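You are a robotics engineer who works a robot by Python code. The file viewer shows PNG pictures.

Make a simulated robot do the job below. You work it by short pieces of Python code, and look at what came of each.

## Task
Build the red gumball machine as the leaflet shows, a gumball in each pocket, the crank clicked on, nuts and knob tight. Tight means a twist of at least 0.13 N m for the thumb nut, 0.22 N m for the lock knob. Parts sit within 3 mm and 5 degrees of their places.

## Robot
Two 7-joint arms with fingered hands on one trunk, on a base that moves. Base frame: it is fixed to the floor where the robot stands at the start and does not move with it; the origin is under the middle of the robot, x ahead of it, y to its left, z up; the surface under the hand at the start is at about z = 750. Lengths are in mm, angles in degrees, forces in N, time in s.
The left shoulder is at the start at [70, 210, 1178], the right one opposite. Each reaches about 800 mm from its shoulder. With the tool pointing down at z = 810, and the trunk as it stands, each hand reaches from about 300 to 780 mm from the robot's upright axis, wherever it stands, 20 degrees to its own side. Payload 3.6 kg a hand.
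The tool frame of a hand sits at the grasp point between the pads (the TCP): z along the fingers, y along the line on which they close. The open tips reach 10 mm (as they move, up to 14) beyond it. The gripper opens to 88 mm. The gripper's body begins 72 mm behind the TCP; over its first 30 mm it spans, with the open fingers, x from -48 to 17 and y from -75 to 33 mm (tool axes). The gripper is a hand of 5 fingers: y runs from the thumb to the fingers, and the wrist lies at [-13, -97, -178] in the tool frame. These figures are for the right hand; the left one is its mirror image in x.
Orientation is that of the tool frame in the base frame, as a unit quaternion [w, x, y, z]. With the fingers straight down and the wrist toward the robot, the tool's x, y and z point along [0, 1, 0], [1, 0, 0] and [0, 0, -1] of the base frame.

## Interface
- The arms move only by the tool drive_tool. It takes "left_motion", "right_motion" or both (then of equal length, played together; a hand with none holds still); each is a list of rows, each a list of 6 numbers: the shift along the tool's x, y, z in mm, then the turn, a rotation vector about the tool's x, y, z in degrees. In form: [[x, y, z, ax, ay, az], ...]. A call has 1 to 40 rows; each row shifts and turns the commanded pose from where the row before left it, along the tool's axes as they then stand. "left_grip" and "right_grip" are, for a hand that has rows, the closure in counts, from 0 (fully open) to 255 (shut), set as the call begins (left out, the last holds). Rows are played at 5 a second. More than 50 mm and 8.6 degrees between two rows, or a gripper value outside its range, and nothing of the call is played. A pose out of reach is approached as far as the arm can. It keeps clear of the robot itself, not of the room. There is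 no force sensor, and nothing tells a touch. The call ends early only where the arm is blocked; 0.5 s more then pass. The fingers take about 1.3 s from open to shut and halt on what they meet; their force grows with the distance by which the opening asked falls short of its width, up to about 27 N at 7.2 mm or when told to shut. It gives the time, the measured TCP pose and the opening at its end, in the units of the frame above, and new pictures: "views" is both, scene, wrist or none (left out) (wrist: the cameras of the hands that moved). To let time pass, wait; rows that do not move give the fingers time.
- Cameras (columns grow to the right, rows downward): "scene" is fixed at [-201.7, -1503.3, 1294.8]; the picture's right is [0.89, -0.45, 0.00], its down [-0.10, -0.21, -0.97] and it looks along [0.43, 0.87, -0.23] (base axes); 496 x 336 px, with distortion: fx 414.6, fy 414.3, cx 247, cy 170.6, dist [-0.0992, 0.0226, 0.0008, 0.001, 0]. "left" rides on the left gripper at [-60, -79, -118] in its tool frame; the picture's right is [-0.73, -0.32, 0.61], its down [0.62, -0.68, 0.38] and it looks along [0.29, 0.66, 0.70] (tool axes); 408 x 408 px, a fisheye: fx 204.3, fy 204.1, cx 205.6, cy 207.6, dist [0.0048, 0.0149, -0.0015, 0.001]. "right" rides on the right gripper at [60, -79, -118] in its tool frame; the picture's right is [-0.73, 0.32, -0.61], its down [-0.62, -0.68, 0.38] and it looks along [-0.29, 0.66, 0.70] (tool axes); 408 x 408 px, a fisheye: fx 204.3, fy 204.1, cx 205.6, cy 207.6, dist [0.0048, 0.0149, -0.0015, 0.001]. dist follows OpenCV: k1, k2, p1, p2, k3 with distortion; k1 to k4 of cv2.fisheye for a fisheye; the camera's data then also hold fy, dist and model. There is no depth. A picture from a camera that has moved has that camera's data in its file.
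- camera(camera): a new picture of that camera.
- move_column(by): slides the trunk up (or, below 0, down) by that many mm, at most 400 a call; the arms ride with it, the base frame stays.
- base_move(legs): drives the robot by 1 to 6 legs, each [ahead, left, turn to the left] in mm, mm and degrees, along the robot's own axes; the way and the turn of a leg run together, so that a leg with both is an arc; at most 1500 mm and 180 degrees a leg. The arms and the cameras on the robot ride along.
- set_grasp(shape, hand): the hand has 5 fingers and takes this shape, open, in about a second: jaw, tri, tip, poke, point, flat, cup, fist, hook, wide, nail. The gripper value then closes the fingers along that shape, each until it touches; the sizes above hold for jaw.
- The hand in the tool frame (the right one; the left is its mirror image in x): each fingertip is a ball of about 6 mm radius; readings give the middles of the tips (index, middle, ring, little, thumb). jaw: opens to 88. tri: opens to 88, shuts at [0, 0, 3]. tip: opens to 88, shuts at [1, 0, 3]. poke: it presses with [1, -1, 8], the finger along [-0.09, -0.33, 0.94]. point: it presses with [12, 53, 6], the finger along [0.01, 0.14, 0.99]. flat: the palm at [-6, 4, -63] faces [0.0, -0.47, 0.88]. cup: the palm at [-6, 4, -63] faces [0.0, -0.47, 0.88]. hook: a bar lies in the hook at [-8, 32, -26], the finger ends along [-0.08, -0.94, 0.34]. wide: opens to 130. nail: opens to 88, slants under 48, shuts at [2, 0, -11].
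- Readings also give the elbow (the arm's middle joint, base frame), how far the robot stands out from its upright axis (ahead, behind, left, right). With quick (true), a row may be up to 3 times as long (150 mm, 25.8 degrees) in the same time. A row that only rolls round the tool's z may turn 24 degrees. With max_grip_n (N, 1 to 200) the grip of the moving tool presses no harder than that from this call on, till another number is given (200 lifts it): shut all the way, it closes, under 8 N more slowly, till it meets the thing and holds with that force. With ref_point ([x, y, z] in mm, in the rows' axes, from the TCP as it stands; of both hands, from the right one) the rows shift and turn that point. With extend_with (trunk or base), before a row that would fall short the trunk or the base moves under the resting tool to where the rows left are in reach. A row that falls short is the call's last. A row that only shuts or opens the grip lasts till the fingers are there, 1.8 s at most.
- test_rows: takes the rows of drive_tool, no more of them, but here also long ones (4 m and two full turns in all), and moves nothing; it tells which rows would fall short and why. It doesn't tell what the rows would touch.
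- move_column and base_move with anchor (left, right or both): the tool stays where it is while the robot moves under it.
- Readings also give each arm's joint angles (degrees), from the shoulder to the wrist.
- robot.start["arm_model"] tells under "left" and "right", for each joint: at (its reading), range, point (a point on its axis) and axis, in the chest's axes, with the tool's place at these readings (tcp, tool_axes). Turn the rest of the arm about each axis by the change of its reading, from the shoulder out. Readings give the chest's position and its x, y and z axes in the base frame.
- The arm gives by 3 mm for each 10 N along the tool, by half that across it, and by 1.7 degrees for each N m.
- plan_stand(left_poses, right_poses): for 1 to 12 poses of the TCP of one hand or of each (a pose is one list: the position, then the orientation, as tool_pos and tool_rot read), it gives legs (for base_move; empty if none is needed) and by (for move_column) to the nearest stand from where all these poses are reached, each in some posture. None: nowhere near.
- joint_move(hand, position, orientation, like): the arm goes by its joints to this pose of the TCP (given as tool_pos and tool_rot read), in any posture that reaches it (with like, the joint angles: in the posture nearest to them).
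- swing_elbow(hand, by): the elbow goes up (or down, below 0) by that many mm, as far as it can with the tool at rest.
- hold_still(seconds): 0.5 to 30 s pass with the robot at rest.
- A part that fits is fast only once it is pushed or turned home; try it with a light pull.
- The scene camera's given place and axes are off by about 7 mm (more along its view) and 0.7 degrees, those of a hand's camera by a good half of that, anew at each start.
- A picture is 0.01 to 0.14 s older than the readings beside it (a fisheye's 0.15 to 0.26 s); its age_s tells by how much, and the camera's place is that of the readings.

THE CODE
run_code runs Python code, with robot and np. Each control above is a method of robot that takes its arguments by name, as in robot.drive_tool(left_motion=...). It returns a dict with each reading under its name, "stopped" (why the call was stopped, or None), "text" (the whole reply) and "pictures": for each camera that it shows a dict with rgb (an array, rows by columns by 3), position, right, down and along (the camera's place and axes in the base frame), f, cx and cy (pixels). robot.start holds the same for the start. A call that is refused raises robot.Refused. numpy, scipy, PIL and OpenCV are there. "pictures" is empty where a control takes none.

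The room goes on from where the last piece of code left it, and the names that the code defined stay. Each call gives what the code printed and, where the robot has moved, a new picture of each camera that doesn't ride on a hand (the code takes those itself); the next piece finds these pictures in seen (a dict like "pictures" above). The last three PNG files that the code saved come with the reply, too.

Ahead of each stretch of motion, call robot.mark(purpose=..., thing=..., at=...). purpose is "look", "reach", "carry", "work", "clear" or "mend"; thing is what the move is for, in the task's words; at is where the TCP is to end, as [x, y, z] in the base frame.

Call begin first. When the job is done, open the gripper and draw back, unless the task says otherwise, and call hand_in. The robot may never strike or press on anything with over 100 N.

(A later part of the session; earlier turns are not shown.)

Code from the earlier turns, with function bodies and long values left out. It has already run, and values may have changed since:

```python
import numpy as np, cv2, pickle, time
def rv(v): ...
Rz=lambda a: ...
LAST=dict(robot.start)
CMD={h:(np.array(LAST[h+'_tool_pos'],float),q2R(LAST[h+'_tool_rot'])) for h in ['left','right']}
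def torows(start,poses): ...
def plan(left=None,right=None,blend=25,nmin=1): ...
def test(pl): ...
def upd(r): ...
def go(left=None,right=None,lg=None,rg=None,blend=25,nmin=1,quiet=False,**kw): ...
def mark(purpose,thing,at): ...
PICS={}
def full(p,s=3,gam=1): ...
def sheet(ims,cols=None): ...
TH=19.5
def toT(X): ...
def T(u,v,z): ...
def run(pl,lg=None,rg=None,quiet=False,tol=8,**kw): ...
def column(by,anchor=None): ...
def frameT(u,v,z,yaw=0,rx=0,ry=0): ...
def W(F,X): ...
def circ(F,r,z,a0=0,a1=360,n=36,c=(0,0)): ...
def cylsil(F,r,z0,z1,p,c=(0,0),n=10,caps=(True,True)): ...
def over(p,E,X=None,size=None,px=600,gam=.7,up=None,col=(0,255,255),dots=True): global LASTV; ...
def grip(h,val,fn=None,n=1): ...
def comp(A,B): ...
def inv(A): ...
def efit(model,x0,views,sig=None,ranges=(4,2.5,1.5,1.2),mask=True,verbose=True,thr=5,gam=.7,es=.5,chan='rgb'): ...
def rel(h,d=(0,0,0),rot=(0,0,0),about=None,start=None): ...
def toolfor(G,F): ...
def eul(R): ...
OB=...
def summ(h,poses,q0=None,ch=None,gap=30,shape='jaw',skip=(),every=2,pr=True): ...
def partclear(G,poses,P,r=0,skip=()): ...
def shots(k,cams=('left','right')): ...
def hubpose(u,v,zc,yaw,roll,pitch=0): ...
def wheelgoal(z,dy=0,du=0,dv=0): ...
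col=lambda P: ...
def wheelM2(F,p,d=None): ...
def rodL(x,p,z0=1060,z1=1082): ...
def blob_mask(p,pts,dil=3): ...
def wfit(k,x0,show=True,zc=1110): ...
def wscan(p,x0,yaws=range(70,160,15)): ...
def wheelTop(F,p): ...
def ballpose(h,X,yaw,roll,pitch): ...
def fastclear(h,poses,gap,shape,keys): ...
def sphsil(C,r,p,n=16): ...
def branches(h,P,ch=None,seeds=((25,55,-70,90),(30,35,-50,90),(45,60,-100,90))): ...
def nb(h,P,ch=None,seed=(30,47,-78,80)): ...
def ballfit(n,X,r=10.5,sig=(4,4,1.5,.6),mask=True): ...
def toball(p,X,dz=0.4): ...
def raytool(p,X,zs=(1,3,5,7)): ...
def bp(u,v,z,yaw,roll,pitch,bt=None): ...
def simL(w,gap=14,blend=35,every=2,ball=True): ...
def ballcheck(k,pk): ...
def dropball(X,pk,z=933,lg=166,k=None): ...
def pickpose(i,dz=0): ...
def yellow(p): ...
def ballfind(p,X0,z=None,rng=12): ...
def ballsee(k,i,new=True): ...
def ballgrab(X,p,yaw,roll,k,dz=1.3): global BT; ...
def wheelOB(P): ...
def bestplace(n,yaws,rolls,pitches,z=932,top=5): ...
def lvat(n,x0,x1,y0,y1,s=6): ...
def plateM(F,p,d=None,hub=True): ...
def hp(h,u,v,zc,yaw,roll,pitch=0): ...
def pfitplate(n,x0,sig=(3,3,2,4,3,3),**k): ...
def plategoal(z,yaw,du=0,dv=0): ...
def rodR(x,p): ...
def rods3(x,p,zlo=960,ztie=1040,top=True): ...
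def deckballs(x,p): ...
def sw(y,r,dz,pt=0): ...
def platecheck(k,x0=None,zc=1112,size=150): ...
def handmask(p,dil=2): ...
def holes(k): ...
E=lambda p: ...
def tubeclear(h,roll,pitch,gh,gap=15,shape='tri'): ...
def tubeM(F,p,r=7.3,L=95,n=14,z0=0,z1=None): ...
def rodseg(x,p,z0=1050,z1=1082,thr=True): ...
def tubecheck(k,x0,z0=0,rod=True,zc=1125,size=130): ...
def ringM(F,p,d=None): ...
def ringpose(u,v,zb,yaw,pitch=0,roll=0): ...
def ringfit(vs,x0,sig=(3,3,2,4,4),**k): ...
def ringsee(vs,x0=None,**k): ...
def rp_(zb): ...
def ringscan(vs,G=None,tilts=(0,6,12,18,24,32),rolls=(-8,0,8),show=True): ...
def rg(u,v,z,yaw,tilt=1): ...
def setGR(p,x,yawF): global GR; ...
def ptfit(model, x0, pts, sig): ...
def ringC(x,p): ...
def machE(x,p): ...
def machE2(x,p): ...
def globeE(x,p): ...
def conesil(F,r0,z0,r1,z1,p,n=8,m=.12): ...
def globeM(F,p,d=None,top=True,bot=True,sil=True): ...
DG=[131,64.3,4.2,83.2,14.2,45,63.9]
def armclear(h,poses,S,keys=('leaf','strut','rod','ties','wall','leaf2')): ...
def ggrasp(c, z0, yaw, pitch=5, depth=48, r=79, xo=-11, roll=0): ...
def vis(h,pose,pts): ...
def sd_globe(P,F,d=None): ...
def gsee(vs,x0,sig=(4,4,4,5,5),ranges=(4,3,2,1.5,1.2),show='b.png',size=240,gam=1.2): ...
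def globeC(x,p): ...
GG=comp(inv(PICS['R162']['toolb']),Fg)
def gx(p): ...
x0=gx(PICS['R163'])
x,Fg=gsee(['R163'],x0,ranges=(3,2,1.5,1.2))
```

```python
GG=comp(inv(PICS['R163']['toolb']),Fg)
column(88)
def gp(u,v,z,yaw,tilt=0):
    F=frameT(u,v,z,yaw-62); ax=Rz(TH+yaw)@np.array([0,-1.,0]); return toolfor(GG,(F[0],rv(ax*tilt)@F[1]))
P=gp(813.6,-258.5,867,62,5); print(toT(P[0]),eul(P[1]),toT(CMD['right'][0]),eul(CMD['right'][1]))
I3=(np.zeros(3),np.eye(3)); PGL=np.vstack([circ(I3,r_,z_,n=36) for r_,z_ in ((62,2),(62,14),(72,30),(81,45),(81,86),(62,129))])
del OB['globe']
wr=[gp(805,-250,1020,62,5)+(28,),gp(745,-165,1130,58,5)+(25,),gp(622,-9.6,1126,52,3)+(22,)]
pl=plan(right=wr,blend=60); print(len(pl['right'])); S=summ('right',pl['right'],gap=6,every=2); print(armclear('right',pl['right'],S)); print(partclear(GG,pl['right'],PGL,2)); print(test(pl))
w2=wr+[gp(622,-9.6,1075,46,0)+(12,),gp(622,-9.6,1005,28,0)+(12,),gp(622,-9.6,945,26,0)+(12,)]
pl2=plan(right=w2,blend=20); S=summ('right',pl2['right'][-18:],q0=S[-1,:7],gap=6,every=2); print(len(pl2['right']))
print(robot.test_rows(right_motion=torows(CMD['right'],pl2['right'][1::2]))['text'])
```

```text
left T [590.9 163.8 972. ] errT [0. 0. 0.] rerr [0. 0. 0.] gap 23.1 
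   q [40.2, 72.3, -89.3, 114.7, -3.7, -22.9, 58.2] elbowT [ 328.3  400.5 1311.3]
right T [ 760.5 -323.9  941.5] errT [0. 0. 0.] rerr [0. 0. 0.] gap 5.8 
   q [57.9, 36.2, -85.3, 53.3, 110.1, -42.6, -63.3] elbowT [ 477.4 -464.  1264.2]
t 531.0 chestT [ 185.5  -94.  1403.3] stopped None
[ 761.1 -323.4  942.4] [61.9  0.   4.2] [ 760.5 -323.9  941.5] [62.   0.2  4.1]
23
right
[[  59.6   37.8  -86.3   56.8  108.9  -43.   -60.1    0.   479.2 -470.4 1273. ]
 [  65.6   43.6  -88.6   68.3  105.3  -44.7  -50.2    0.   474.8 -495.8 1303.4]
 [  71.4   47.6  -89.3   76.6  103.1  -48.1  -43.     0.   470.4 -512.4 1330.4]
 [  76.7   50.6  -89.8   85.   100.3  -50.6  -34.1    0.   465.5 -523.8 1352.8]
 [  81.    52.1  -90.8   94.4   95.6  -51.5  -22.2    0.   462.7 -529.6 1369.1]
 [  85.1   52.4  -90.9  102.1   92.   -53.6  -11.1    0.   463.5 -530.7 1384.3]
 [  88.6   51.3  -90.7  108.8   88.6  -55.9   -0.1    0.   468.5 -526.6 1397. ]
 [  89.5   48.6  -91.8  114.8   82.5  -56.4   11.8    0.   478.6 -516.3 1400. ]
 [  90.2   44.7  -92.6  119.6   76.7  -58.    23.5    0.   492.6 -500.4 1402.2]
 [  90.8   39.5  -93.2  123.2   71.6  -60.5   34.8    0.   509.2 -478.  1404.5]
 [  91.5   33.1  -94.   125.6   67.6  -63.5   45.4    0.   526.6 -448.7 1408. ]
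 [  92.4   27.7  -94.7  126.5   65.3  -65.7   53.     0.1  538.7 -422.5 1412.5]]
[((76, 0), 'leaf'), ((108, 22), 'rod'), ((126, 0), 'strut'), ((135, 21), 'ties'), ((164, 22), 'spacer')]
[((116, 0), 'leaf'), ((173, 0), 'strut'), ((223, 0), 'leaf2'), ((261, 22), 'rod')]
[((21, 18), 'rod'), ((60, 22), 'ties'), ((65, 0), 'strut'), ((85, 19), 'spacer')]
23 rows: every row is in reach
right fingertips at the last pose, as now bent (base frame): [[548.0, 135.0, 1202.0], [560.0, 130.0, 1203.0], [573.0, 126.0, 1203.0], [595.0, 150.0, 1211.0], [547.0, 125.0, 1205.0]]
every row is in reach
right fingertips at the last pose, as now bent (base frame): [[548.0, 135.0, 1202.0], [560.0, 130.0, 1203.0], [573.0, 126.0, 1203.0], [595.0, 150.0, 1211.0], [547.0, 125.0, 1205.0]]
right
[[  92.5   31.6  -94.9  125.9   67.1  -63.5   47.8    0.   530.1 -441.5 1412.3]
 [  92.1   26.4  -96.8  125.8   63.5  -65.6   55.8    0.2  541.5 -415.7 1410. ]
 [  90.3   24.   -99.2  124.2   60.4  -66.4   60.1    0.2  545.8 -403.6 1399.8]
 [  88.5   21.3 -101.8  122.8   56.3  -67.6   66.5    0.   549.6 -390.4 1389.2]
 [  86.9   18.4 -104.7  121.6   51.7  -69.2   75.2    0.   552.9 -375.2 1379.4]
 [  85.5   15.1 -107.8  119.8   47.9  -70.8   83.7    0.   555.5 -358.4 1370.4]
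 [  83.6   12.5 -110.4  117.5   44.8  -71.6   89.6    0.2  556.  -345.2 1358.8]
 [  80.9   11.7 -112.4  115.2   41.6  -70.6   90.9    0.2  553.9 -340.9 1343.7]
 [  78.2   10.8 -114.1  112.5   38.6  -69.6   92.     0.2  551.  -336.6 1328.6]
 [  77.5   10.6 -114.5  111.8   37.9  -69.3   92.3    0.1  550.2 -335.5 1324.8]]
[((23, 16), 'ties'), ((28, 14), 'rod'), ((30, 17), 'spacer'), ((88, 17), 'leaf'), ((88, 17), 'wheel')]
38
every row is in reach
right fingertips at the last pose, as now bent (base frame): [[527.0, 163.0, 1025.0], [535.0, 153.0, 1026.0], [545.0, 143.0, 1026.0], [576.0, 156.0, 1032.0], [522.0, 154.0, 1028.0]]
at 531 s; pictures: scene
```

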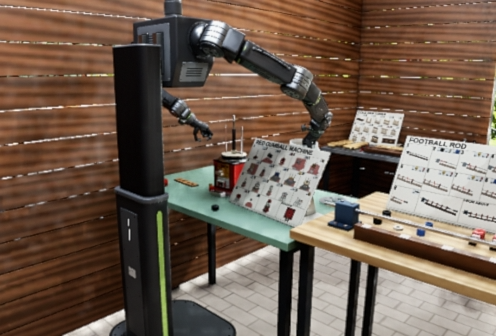

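```python
wr=[gp(805,-250,1020,62,5)+(26,),gp(745,-165,1132,58,5)+(24,),gp(622,-9.6,1130,52,2)+(22,),gp(622,-9.6,1082,47,0)+(14,)]
pl=plan(right=wr,blend=30); print(len(pl['right'])); print(partclear(GG,pl['right'],PGL,2))
mark('carry','globe',gp(622,-9.6,913,26)[0]); run(pl)
shots(164)
x0=gx(PICS['R164']); print(np.round(x0,1))
x,Fg=gsee(['R164'],x0,ranges=(3,2,1.5,1.2),show=None); print(LAST['right_fingertips'])
sheet([full(PICS['L164'],2),full(PICS['R164'],2)],2).save('a.png')
over('R164',globeM(Fg,PICS['R164'])+rods3([621.9,-9.6,2.4],PICS['R164'],zlo=950,ztie=1062),X=T(622,-9.6,1090),px=1100,size=260,gam=1.2).save('b.png')
```

```text
26
[((20, 25), 'ties'), ((24, 18), 'rod'), ((65, 0), 'strut'), ((66, 25), 'spacer')]
right T [ 560.7  -52.9 1165.3] errT [1.5 0.8 1. ] rerr [-0.1 -0.  -0.2] gap 4.8 
   q [87.9, 23.7, -97.7, 123.5, 59.7, -68.5, 59.5] elbowT [ 545.  -402.1 1390. ]
t 537.1 chestT [ 184.8  -92.9 1405.5] stopped None
[ 624.6   -9.6 1082.6   -0.3   -0.1]
x [ 621.1   -7.2 1086.4    1.5   -0.6] 
 sd [1.5 1.  0.7 0.2 0.2] 
 {'R164': (70, 0.14)}
[[5.5, 6.3, 2.1], [-9.9, 4.7, 1.0], [-23.0, 4.9, 1.2], [-35.3, 32.4, -8.7], [1.8, -3.9, -0.1]]
at 538 s; pictures: scene, a.png, b.png
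```

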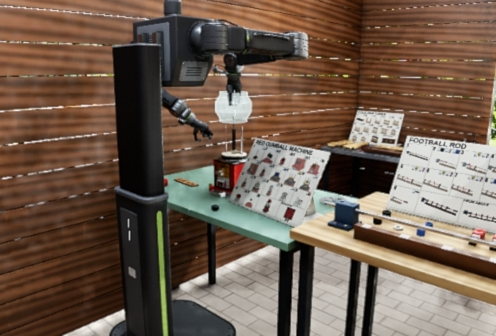

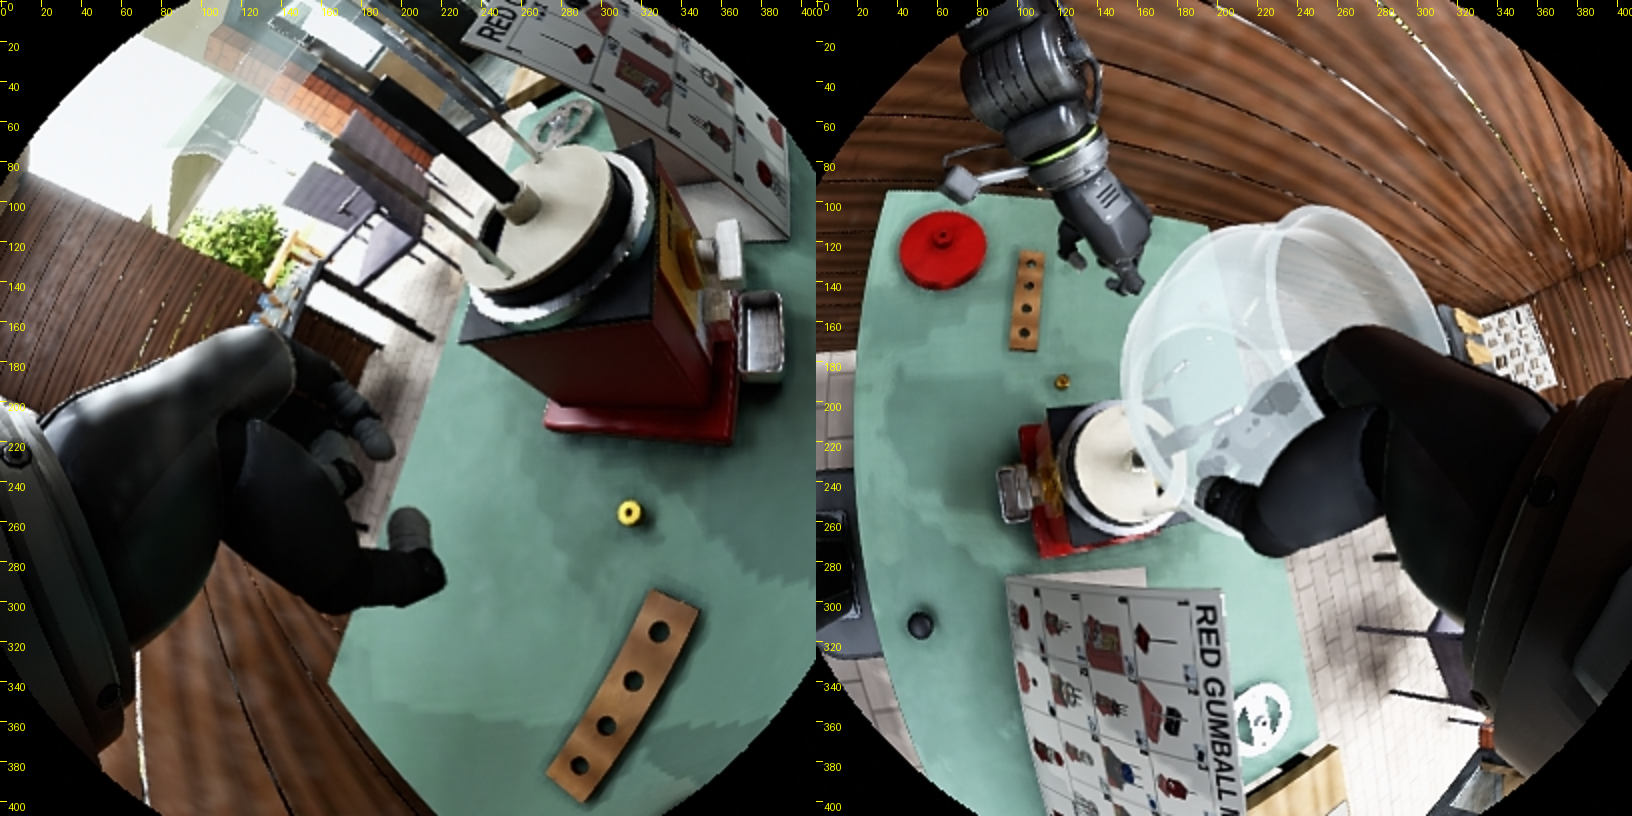

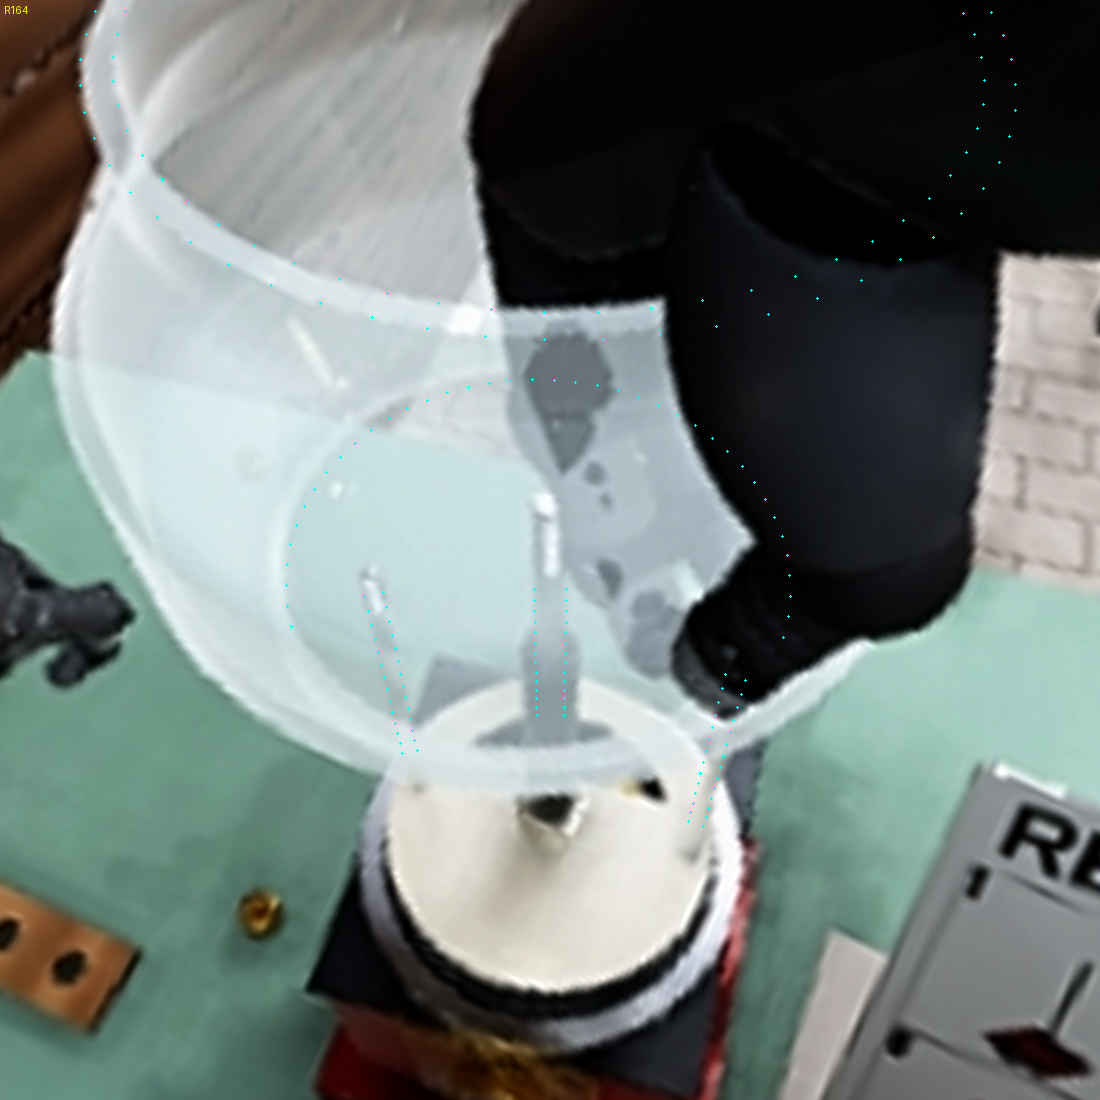

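```python
wr=[gp(621,-10.5,1045,41,0)+(10,),gp(621,-10.3,1000,29,0)+(12,),gp(621,-10,946,26,0)+(12,)]
pl=plan(right=wr,blend=12); print(len(pl['right'])); print(fastclear('right',pl['right'],6,'jaw',['ties','rod']).min(0))
run(pl)
shots(165)
x0=gx(PICS['R165']); print(np.round(x0,1))
x,Fg=gsee(['L165','R165'],x0,ranges=(3,2,1.5,1.2),show=None); print(LAST['right_fingertips'])
def machE3(x,p):
    F=frameT(x[0],x[1],x[2]); q=F[1].T@(p['position']-F[0]); a=np.degrees(np.arctan2(q[1],q[0]))
    return [circ(F,57.4,0,n=56),circ(F,68.5,-18.5,a-80,a+80,30)]+cylsil(F,6.3,22,100,p,n=10,caps=(False,False))
xm=efit(machE3,[621.9,-9.6,931],['L165','R165'],sig=(2,2,2),ranges=(2.5,1.5,1.2),thr=3)
sheet([over(n,globeM(Fg,PICS[n])+machE3(xm,PICS[n]),X=T(622,-9.6,980),px=930,size=230,gam=1.1) for n in ('L165','R165')]).save('b.png')
```

```text
14
[24.1 28.7]
right T [ 547.1  -27.1 1028.2] errT [ 0.6  1.6 -0.1] rerr [0.  0.2 0.1] gap 5.6 
   q [77.8, 11.0, -114.3, 112.6, 38.1, -69.5, 92.2] elbowT [ 546.2 -338.2 1329.5]
t 541.9 chestT [ 185.5  -92.2 1402.2] stopped None
[622.1  -8.2 945.5   0.    0.2]
x [624.2  -6.3 945.7   0.4   0.1] 
 sd [0.3 0.3 0.1 0.2 0.1] 
 {'L165': (72, 0.23), 'R165': (76, 0.19)}
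[[4.0, 5.7, 2.5], [-9.9, 4.7, 1.0], [-22.6, 5.1, 0.6], [-37.0, 30.7, -10.0], [1.0, -3.7, 0.9]]
x [620.3  -7.7 933.2] 
 sd [0.1 0.2 0.2] 
 {'L165': (97, 0.25), 'R165': (45, 0.27)}
at 542 s; pictures: scene, b.png
```

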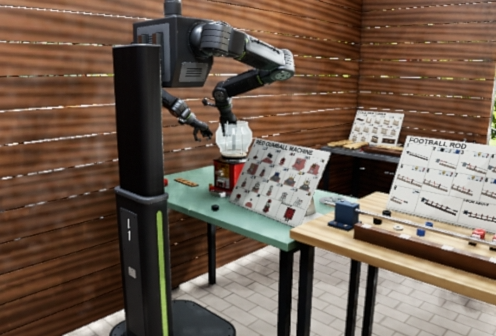

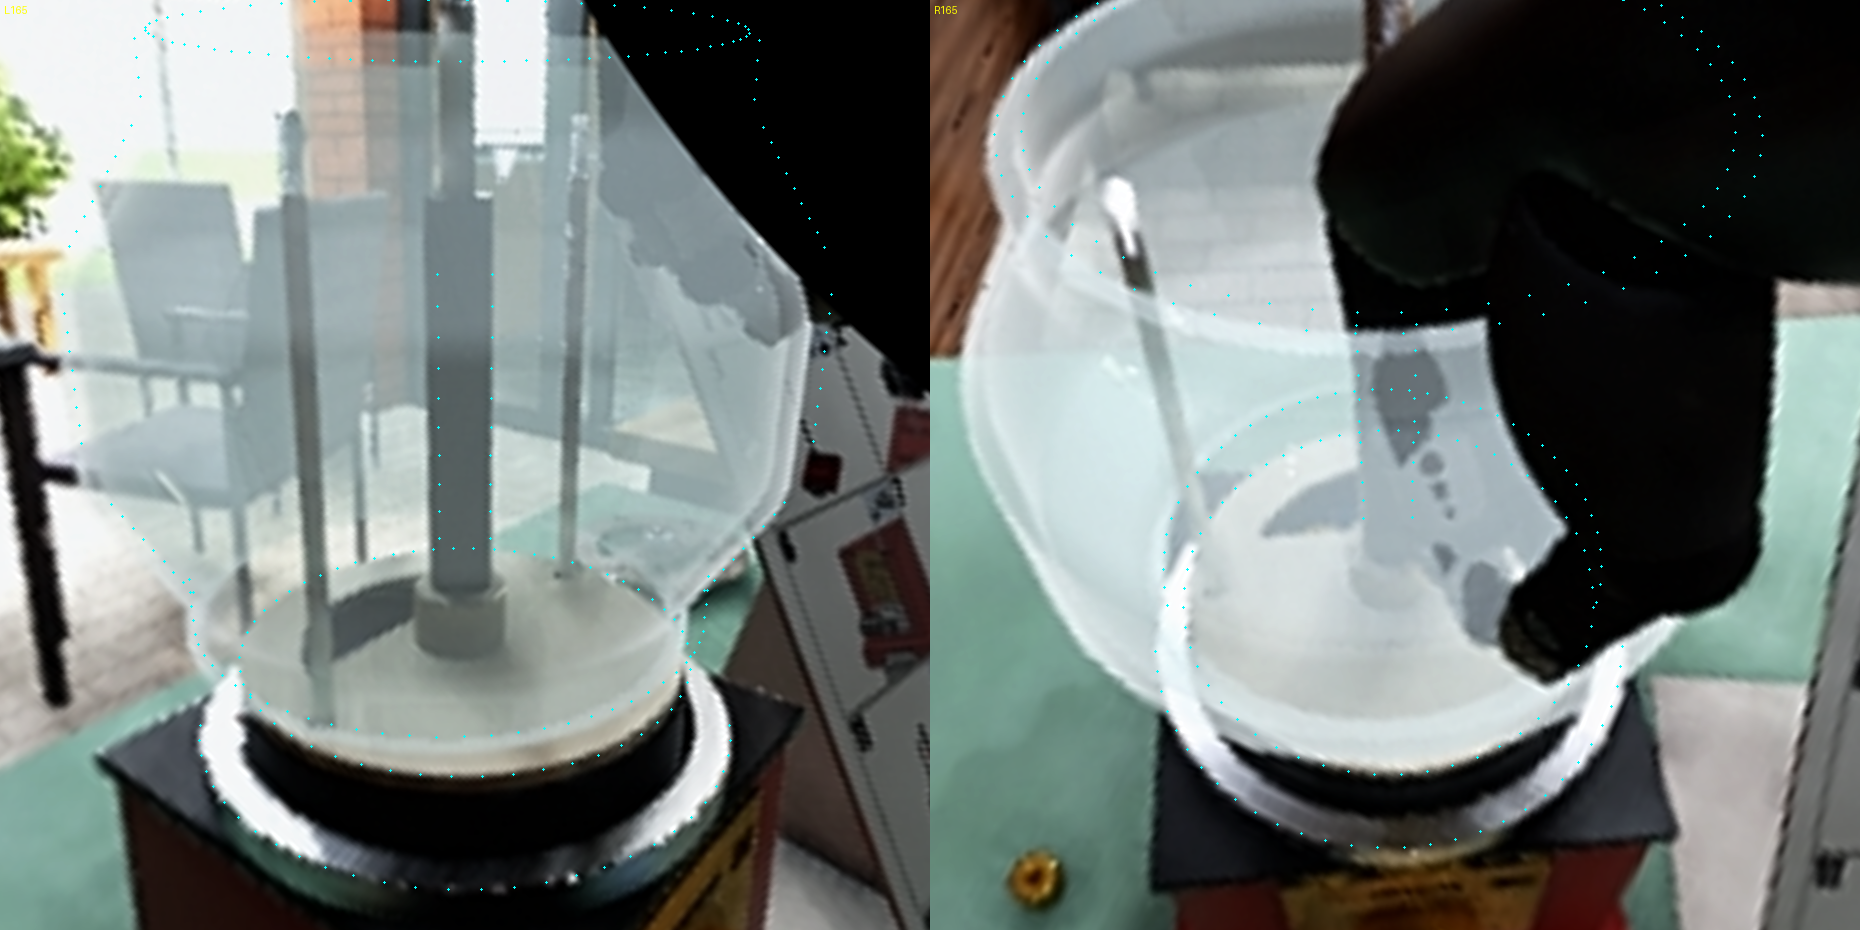

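```python
go(right=[rel('right',(-5.2,-1.5,-8))+(4,)])
shots(166)
x0=gx(PICS['R166']); print(np.round(x0,1))
x,Fg=gsee(['R166'],x0,ranges=(3,2,1.5,1.2),show=None,sig=(3,3,2,2,2))
xm=efit(machE3,[621,-8.5,932],['L166','R166'],sig=(2,2,2),ranges=(2.5,1.5,1.2),thr=3)
sheet([over(n,[],X=T(622,-9.6,935),px=930,size=170,gam=1.3) for n in ('L166','R166')]).save('b.png')
sheet([over(n,globeM(Fg,PICS[n])+machE3(xm,PICS[n]),X=T(622,-9.6,935),px=930,size=170,gam=1.3) for n in ('L166','R166')]).save('c.png')
```

```text
right T [ 542.4  -30.3 1020.6] errT [ 1.  -0.1  0.3] rerr [0.  0.2 0.1] gap 5.6 
   q [76.7, 11.2, -115.0, 112.8, 36.6, -69.7, 92.9] elbowT [ 546.2 -340.4 1320.2]
t 543.4 chestT [ 185.5  -92.2 1402.2] stopped None
[616.5 -11.6 937.5  -0.    0.3]
x [615.3 -13.  940.4  -1.4   0.6] 
 sd [1.1 0.3 0.4 0.3 0.2] 
 {'R166': (77, 0.26)}
x [620.2  -7.8 933.4] 
 sd [0.2 0.2 0.2] 
 {'L166': (95, 0.25), 'R166': (43, 0.29)}
at 544 s; pictures: scene, b.png, c.png
```

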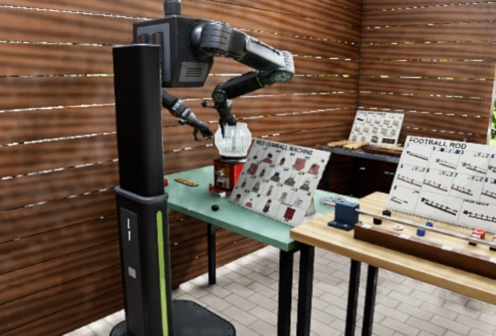

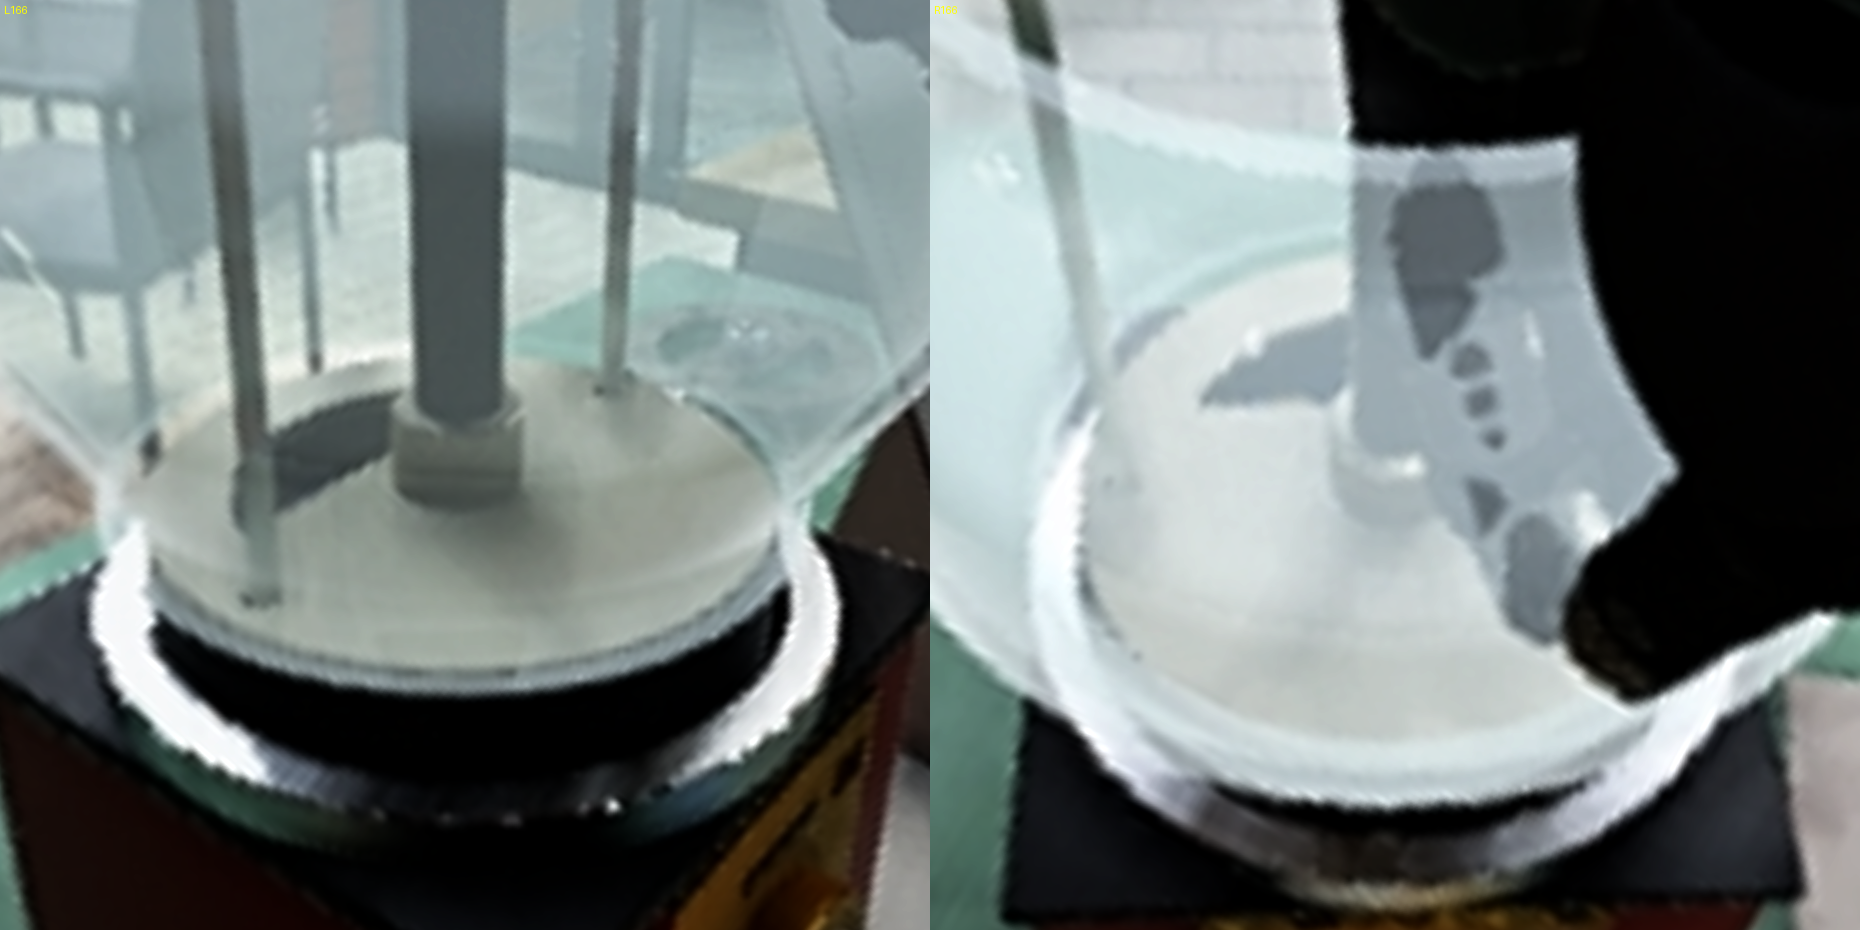

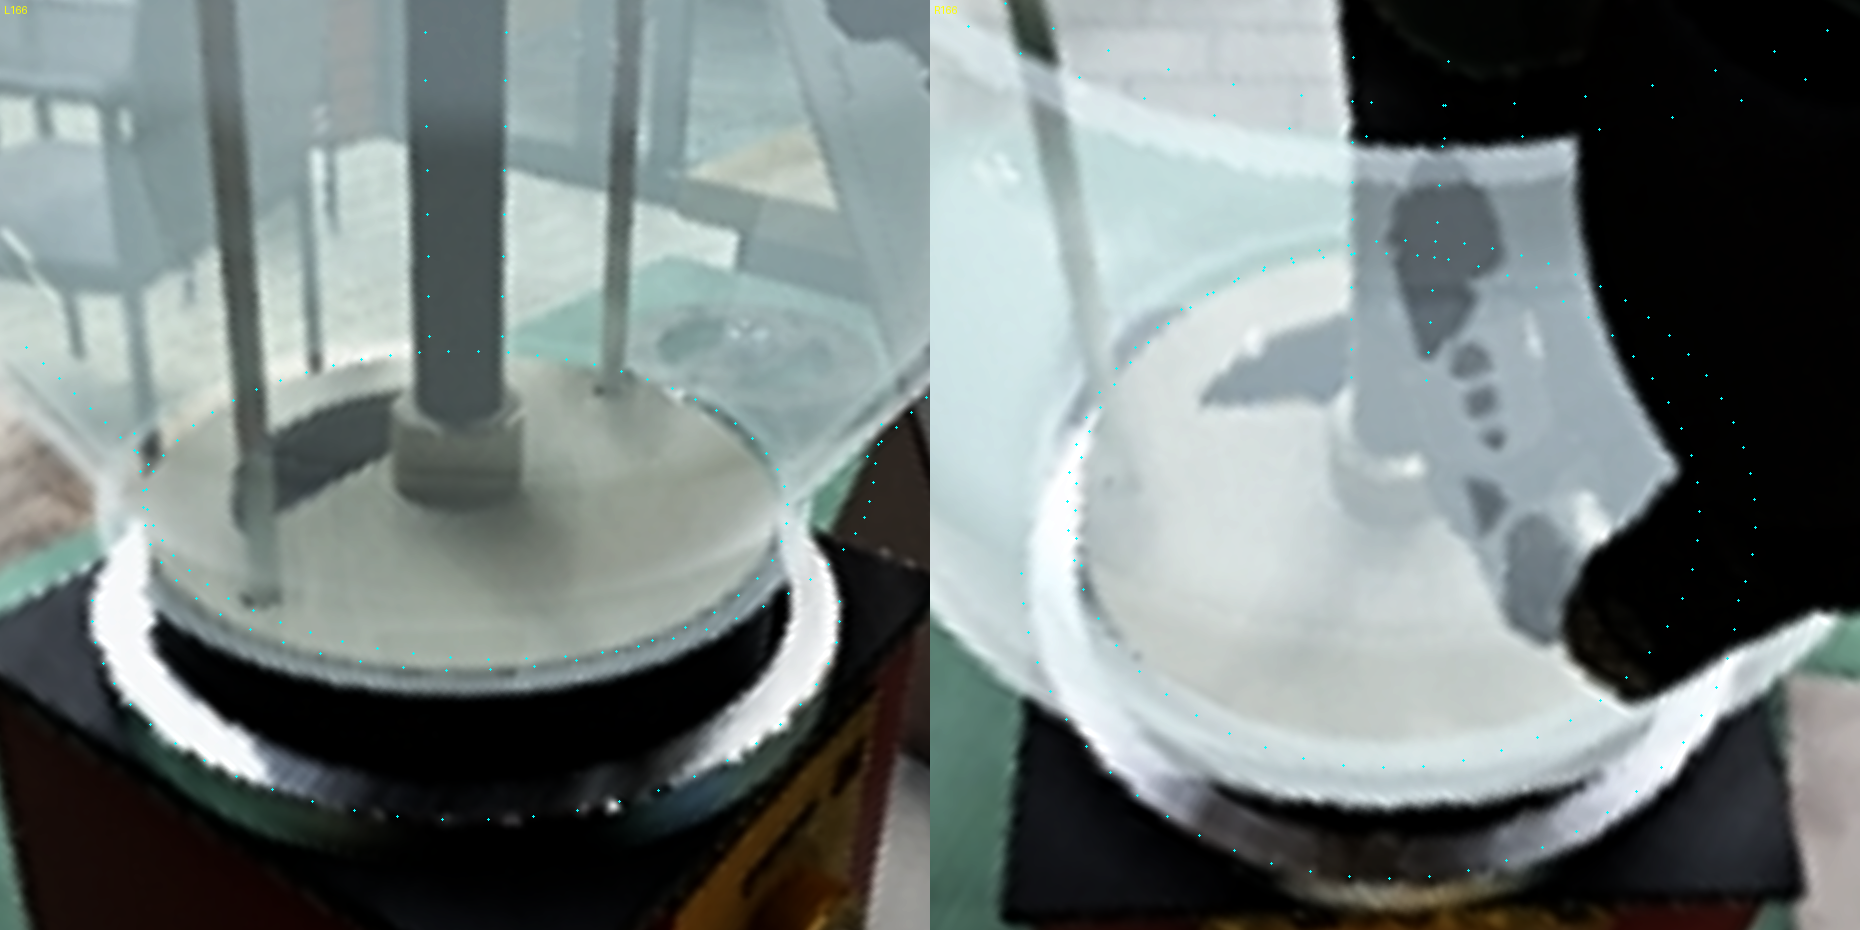

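```python
GG=comp(inv(PICS['R165']['toolb']),frameT(624.2,-6.3,945.7,26-62,.4,.1))
x0=gx(PICS['R166']); print(np.round(x0,1))
x,Fg=gsee(['R166'],x0,ranges=(1.5,1.2),show=None,sig=(2,2,1.5,1,1))
def machE4(x,p):
    F=frameT(x[0],x[1],x[2]); q=F[1].T@(p['position']-F[0]); a=np.degrees(np.arctan2(q[1],q[0]))
    return [circ(F,57.4,0,a+150,a+330,n=40),circ(F,68.5,-18.5,a-110,a+60,40)]
xm=efit(machE4,[620.5,-8,933],['R166'],sig=(2,2,1),ranges=(2,1.5,1.2),thr=3)
sheet([over(n,globeM(Fg,PICS[n])+machE4(xm,PICS[n]),X=T(622,-9.6,975),px=930,size=230,gam=1.5) for n in ('L166','R166')]).save('c.png')
```

```text
[618.6  -9.6 937.7   0.3   0.1]
x [618.7  -8.4 937.7   0.6   0.1] 
 sd [1.2 0.4 0.5 0.3 0.2] 
 {'R166': (72, 0.18)}
x [618.7  -9.4 933.6] 
 sd [0.4 0.2 0.8] 
 {'R166': (58, 0.21)}
at 544 s; pictures: c.png
```

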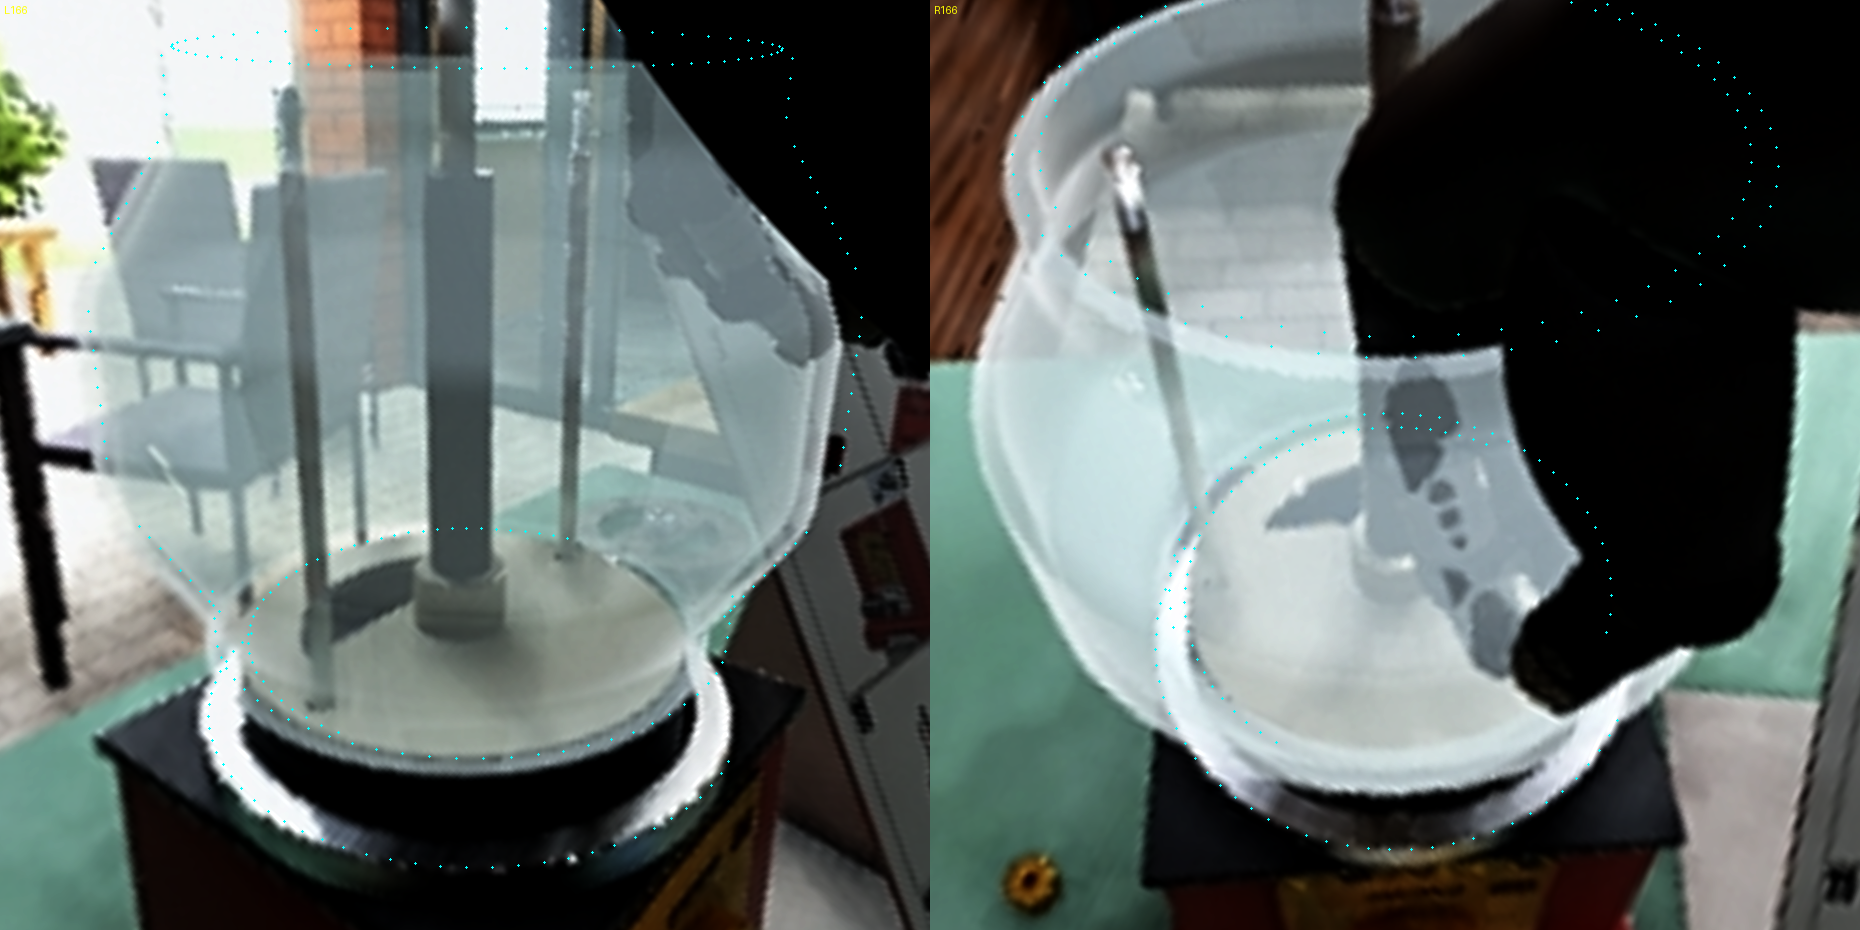

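```python
go(right=[rel('right',(0,-.7,-9),(-.7,.8,0),about=T(619,-9,937))+(3,)])
shots(167)
x0=gx(PICS['R167']); print(np.round(x0,1))
x,Fg=gsee(['R167'],x0,ranges=(1.5,1.2),show=None,sig=(2,2,1.5,1,1))
sheet([over(n,[],X=T(622,-9.6,975),px=930,size=230,gam=1.3) for n in ('L167','R167')]).save('c.png')
```

```text
right T [ 542.9  -29.6 1014.4] errT [0.4 0.2 1.8] rerr [0.1 0.  0.1] gap 5.6 
   q [77.1, 10.3, -116.0, 111.4, 37.5, -68.6, 93.1] elbowT [ 548.  -334.1 1320.2]
t 545.0 chestT [ 184.3  -92.5 1401.3] stopped None
[619.1 -10.2 930.2  -0.2   0.7]
x [618.7 -10.8 930.8  -0.9   0.8] 
 sd [1.4 0.4 0.6 0.2 0.2] 
 {'R167': (65, 0.22)}
at 546 s; pictures: scene, c.png
```

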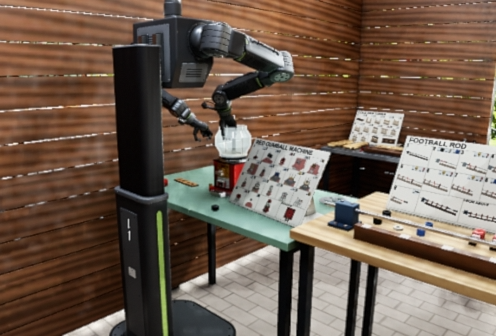

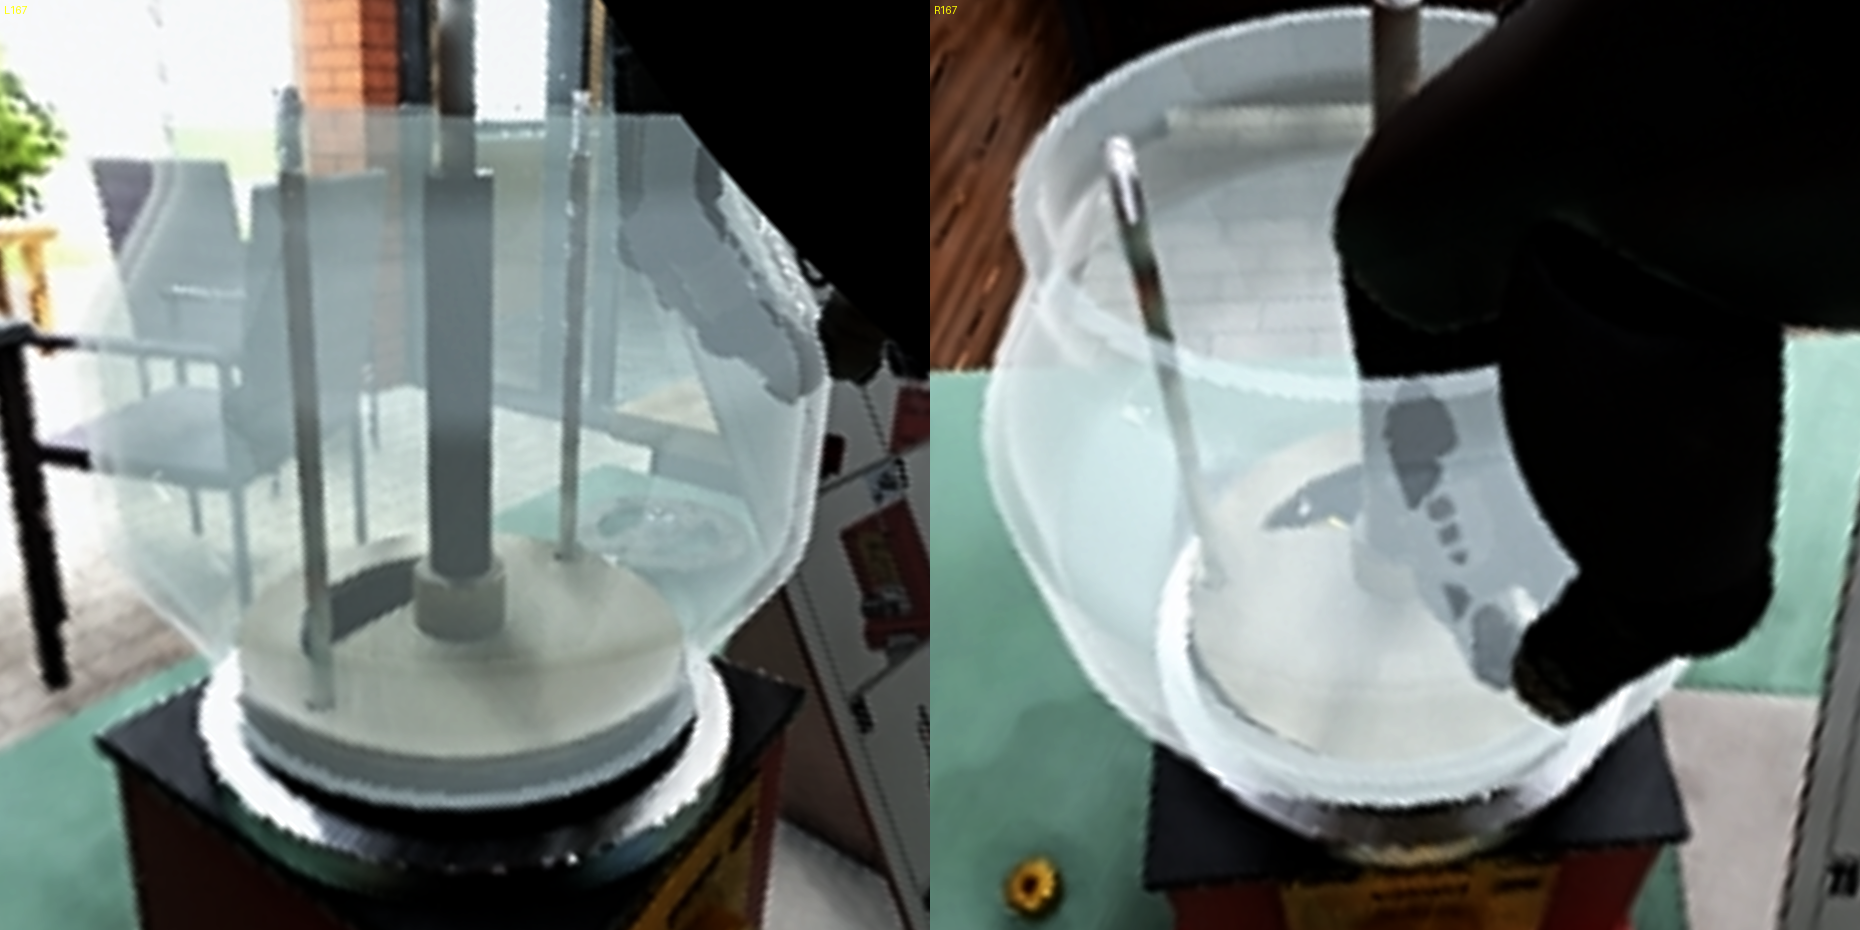

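```python
go(right=[rel('right',(0,0,-6))+(3,)])
shots(168)
x0=gx(PICS['R168']); print(np.round(x0,1))
x,Fg=gsee(['R168'],x0,ranges=(2,1.5,1.2),show=None,sig=(2,2,1.5,1.5,1.5))
sheet([over(n,[],X=T(622,-9.6,975),px=930,size=230,gam=1.3) for n in ('L168','R168')]).save('c.png')
```

```text
right T [ 542.4  -28.5 1008. ] errT [-0.1  1.3  1.4] rerr [-0.1  0.   0.1] gap 5.3 
   q [76.4, 10.0, -116.4, 110.5, 36.9, -68.2, 93.0] elbowT [ 545.  -329.3 1318.2]
t 546.5 chestT [ 184.3  -92.6 1401.3] stopped None
[618.3  -9.6 923.6  -0.3   0.7]
x [618.  -10.1 923.2  -0.5   1. ] 
 sd [1.5 0.4 0.7 0.2 0.2] 
 {'R168': (67, 0.2)}
at 547 s; pictures: scene, c.png
```

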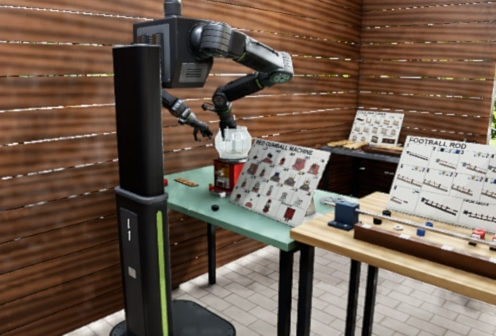

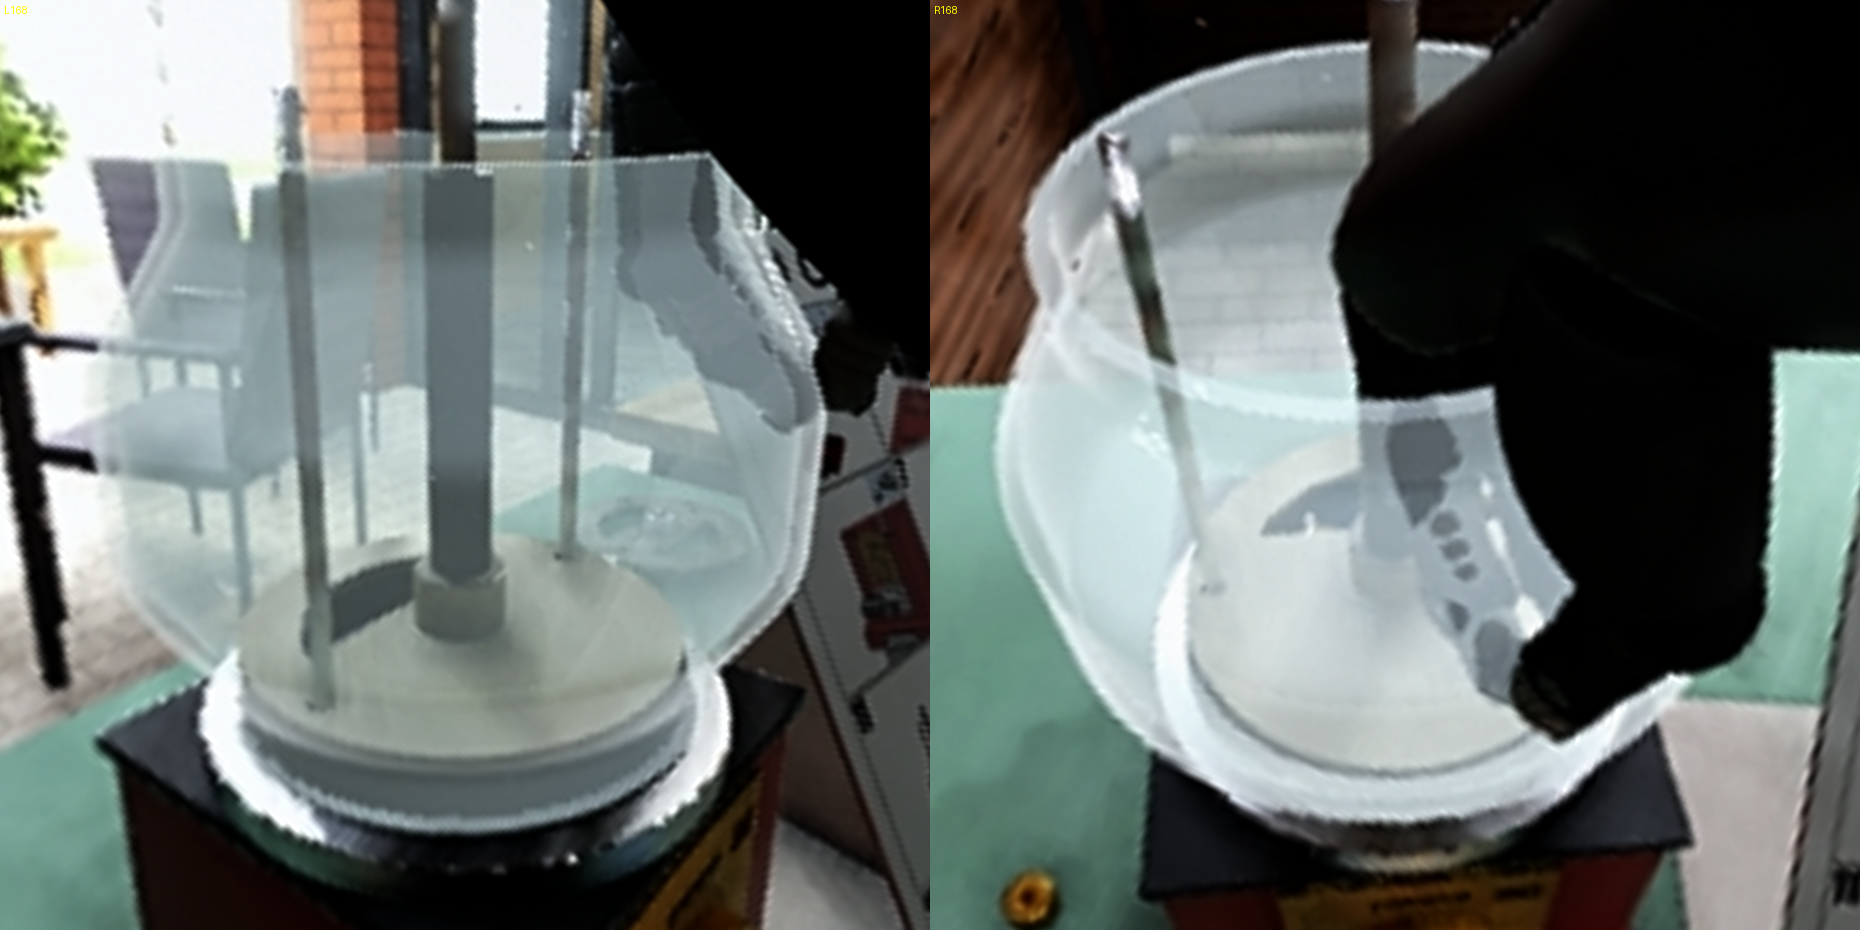

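```python
go(right=[rel('right',(0,0,-8))+(3,)])
shots(169)
x0=gx(PICS['R169']); print(np.round(x0,1))
x,Fg=gsee(['R169'],x0,ranges=(2,1.5,1.2),show=None,sig=(2,2,1.5,1.5,1.5))
sheet([over(n,[],X=T(622,-9.6,975),px=930,size=230,gam=1.3) for n in ('L169','R169')]).save('c.png')
```

```text
right T [ 543.6  -29.9 1000.6] errT [ 1.1 -0.   2. ] rerr [ 0.3 -0.   0.1] gap 5.4 
   q [75.5, 10.0, -116.7, 109.6, 35.8, -67.6, 93.1] elbowT [ 545.8 -334.5 1313.7]
t 548.2 chestT [ 185.1  -92.9 1400.2] stopped None
[619.9 -11.3 917.9  -0.4   0.5]
x [618.6 -10.7 918.8  -0.2   0.9] 
 sd [1.4 0.4 0.6 0.2 0.2] 
 {'R169': (63, 0.24)}
at 549 s; pictures: scene, c.png
```

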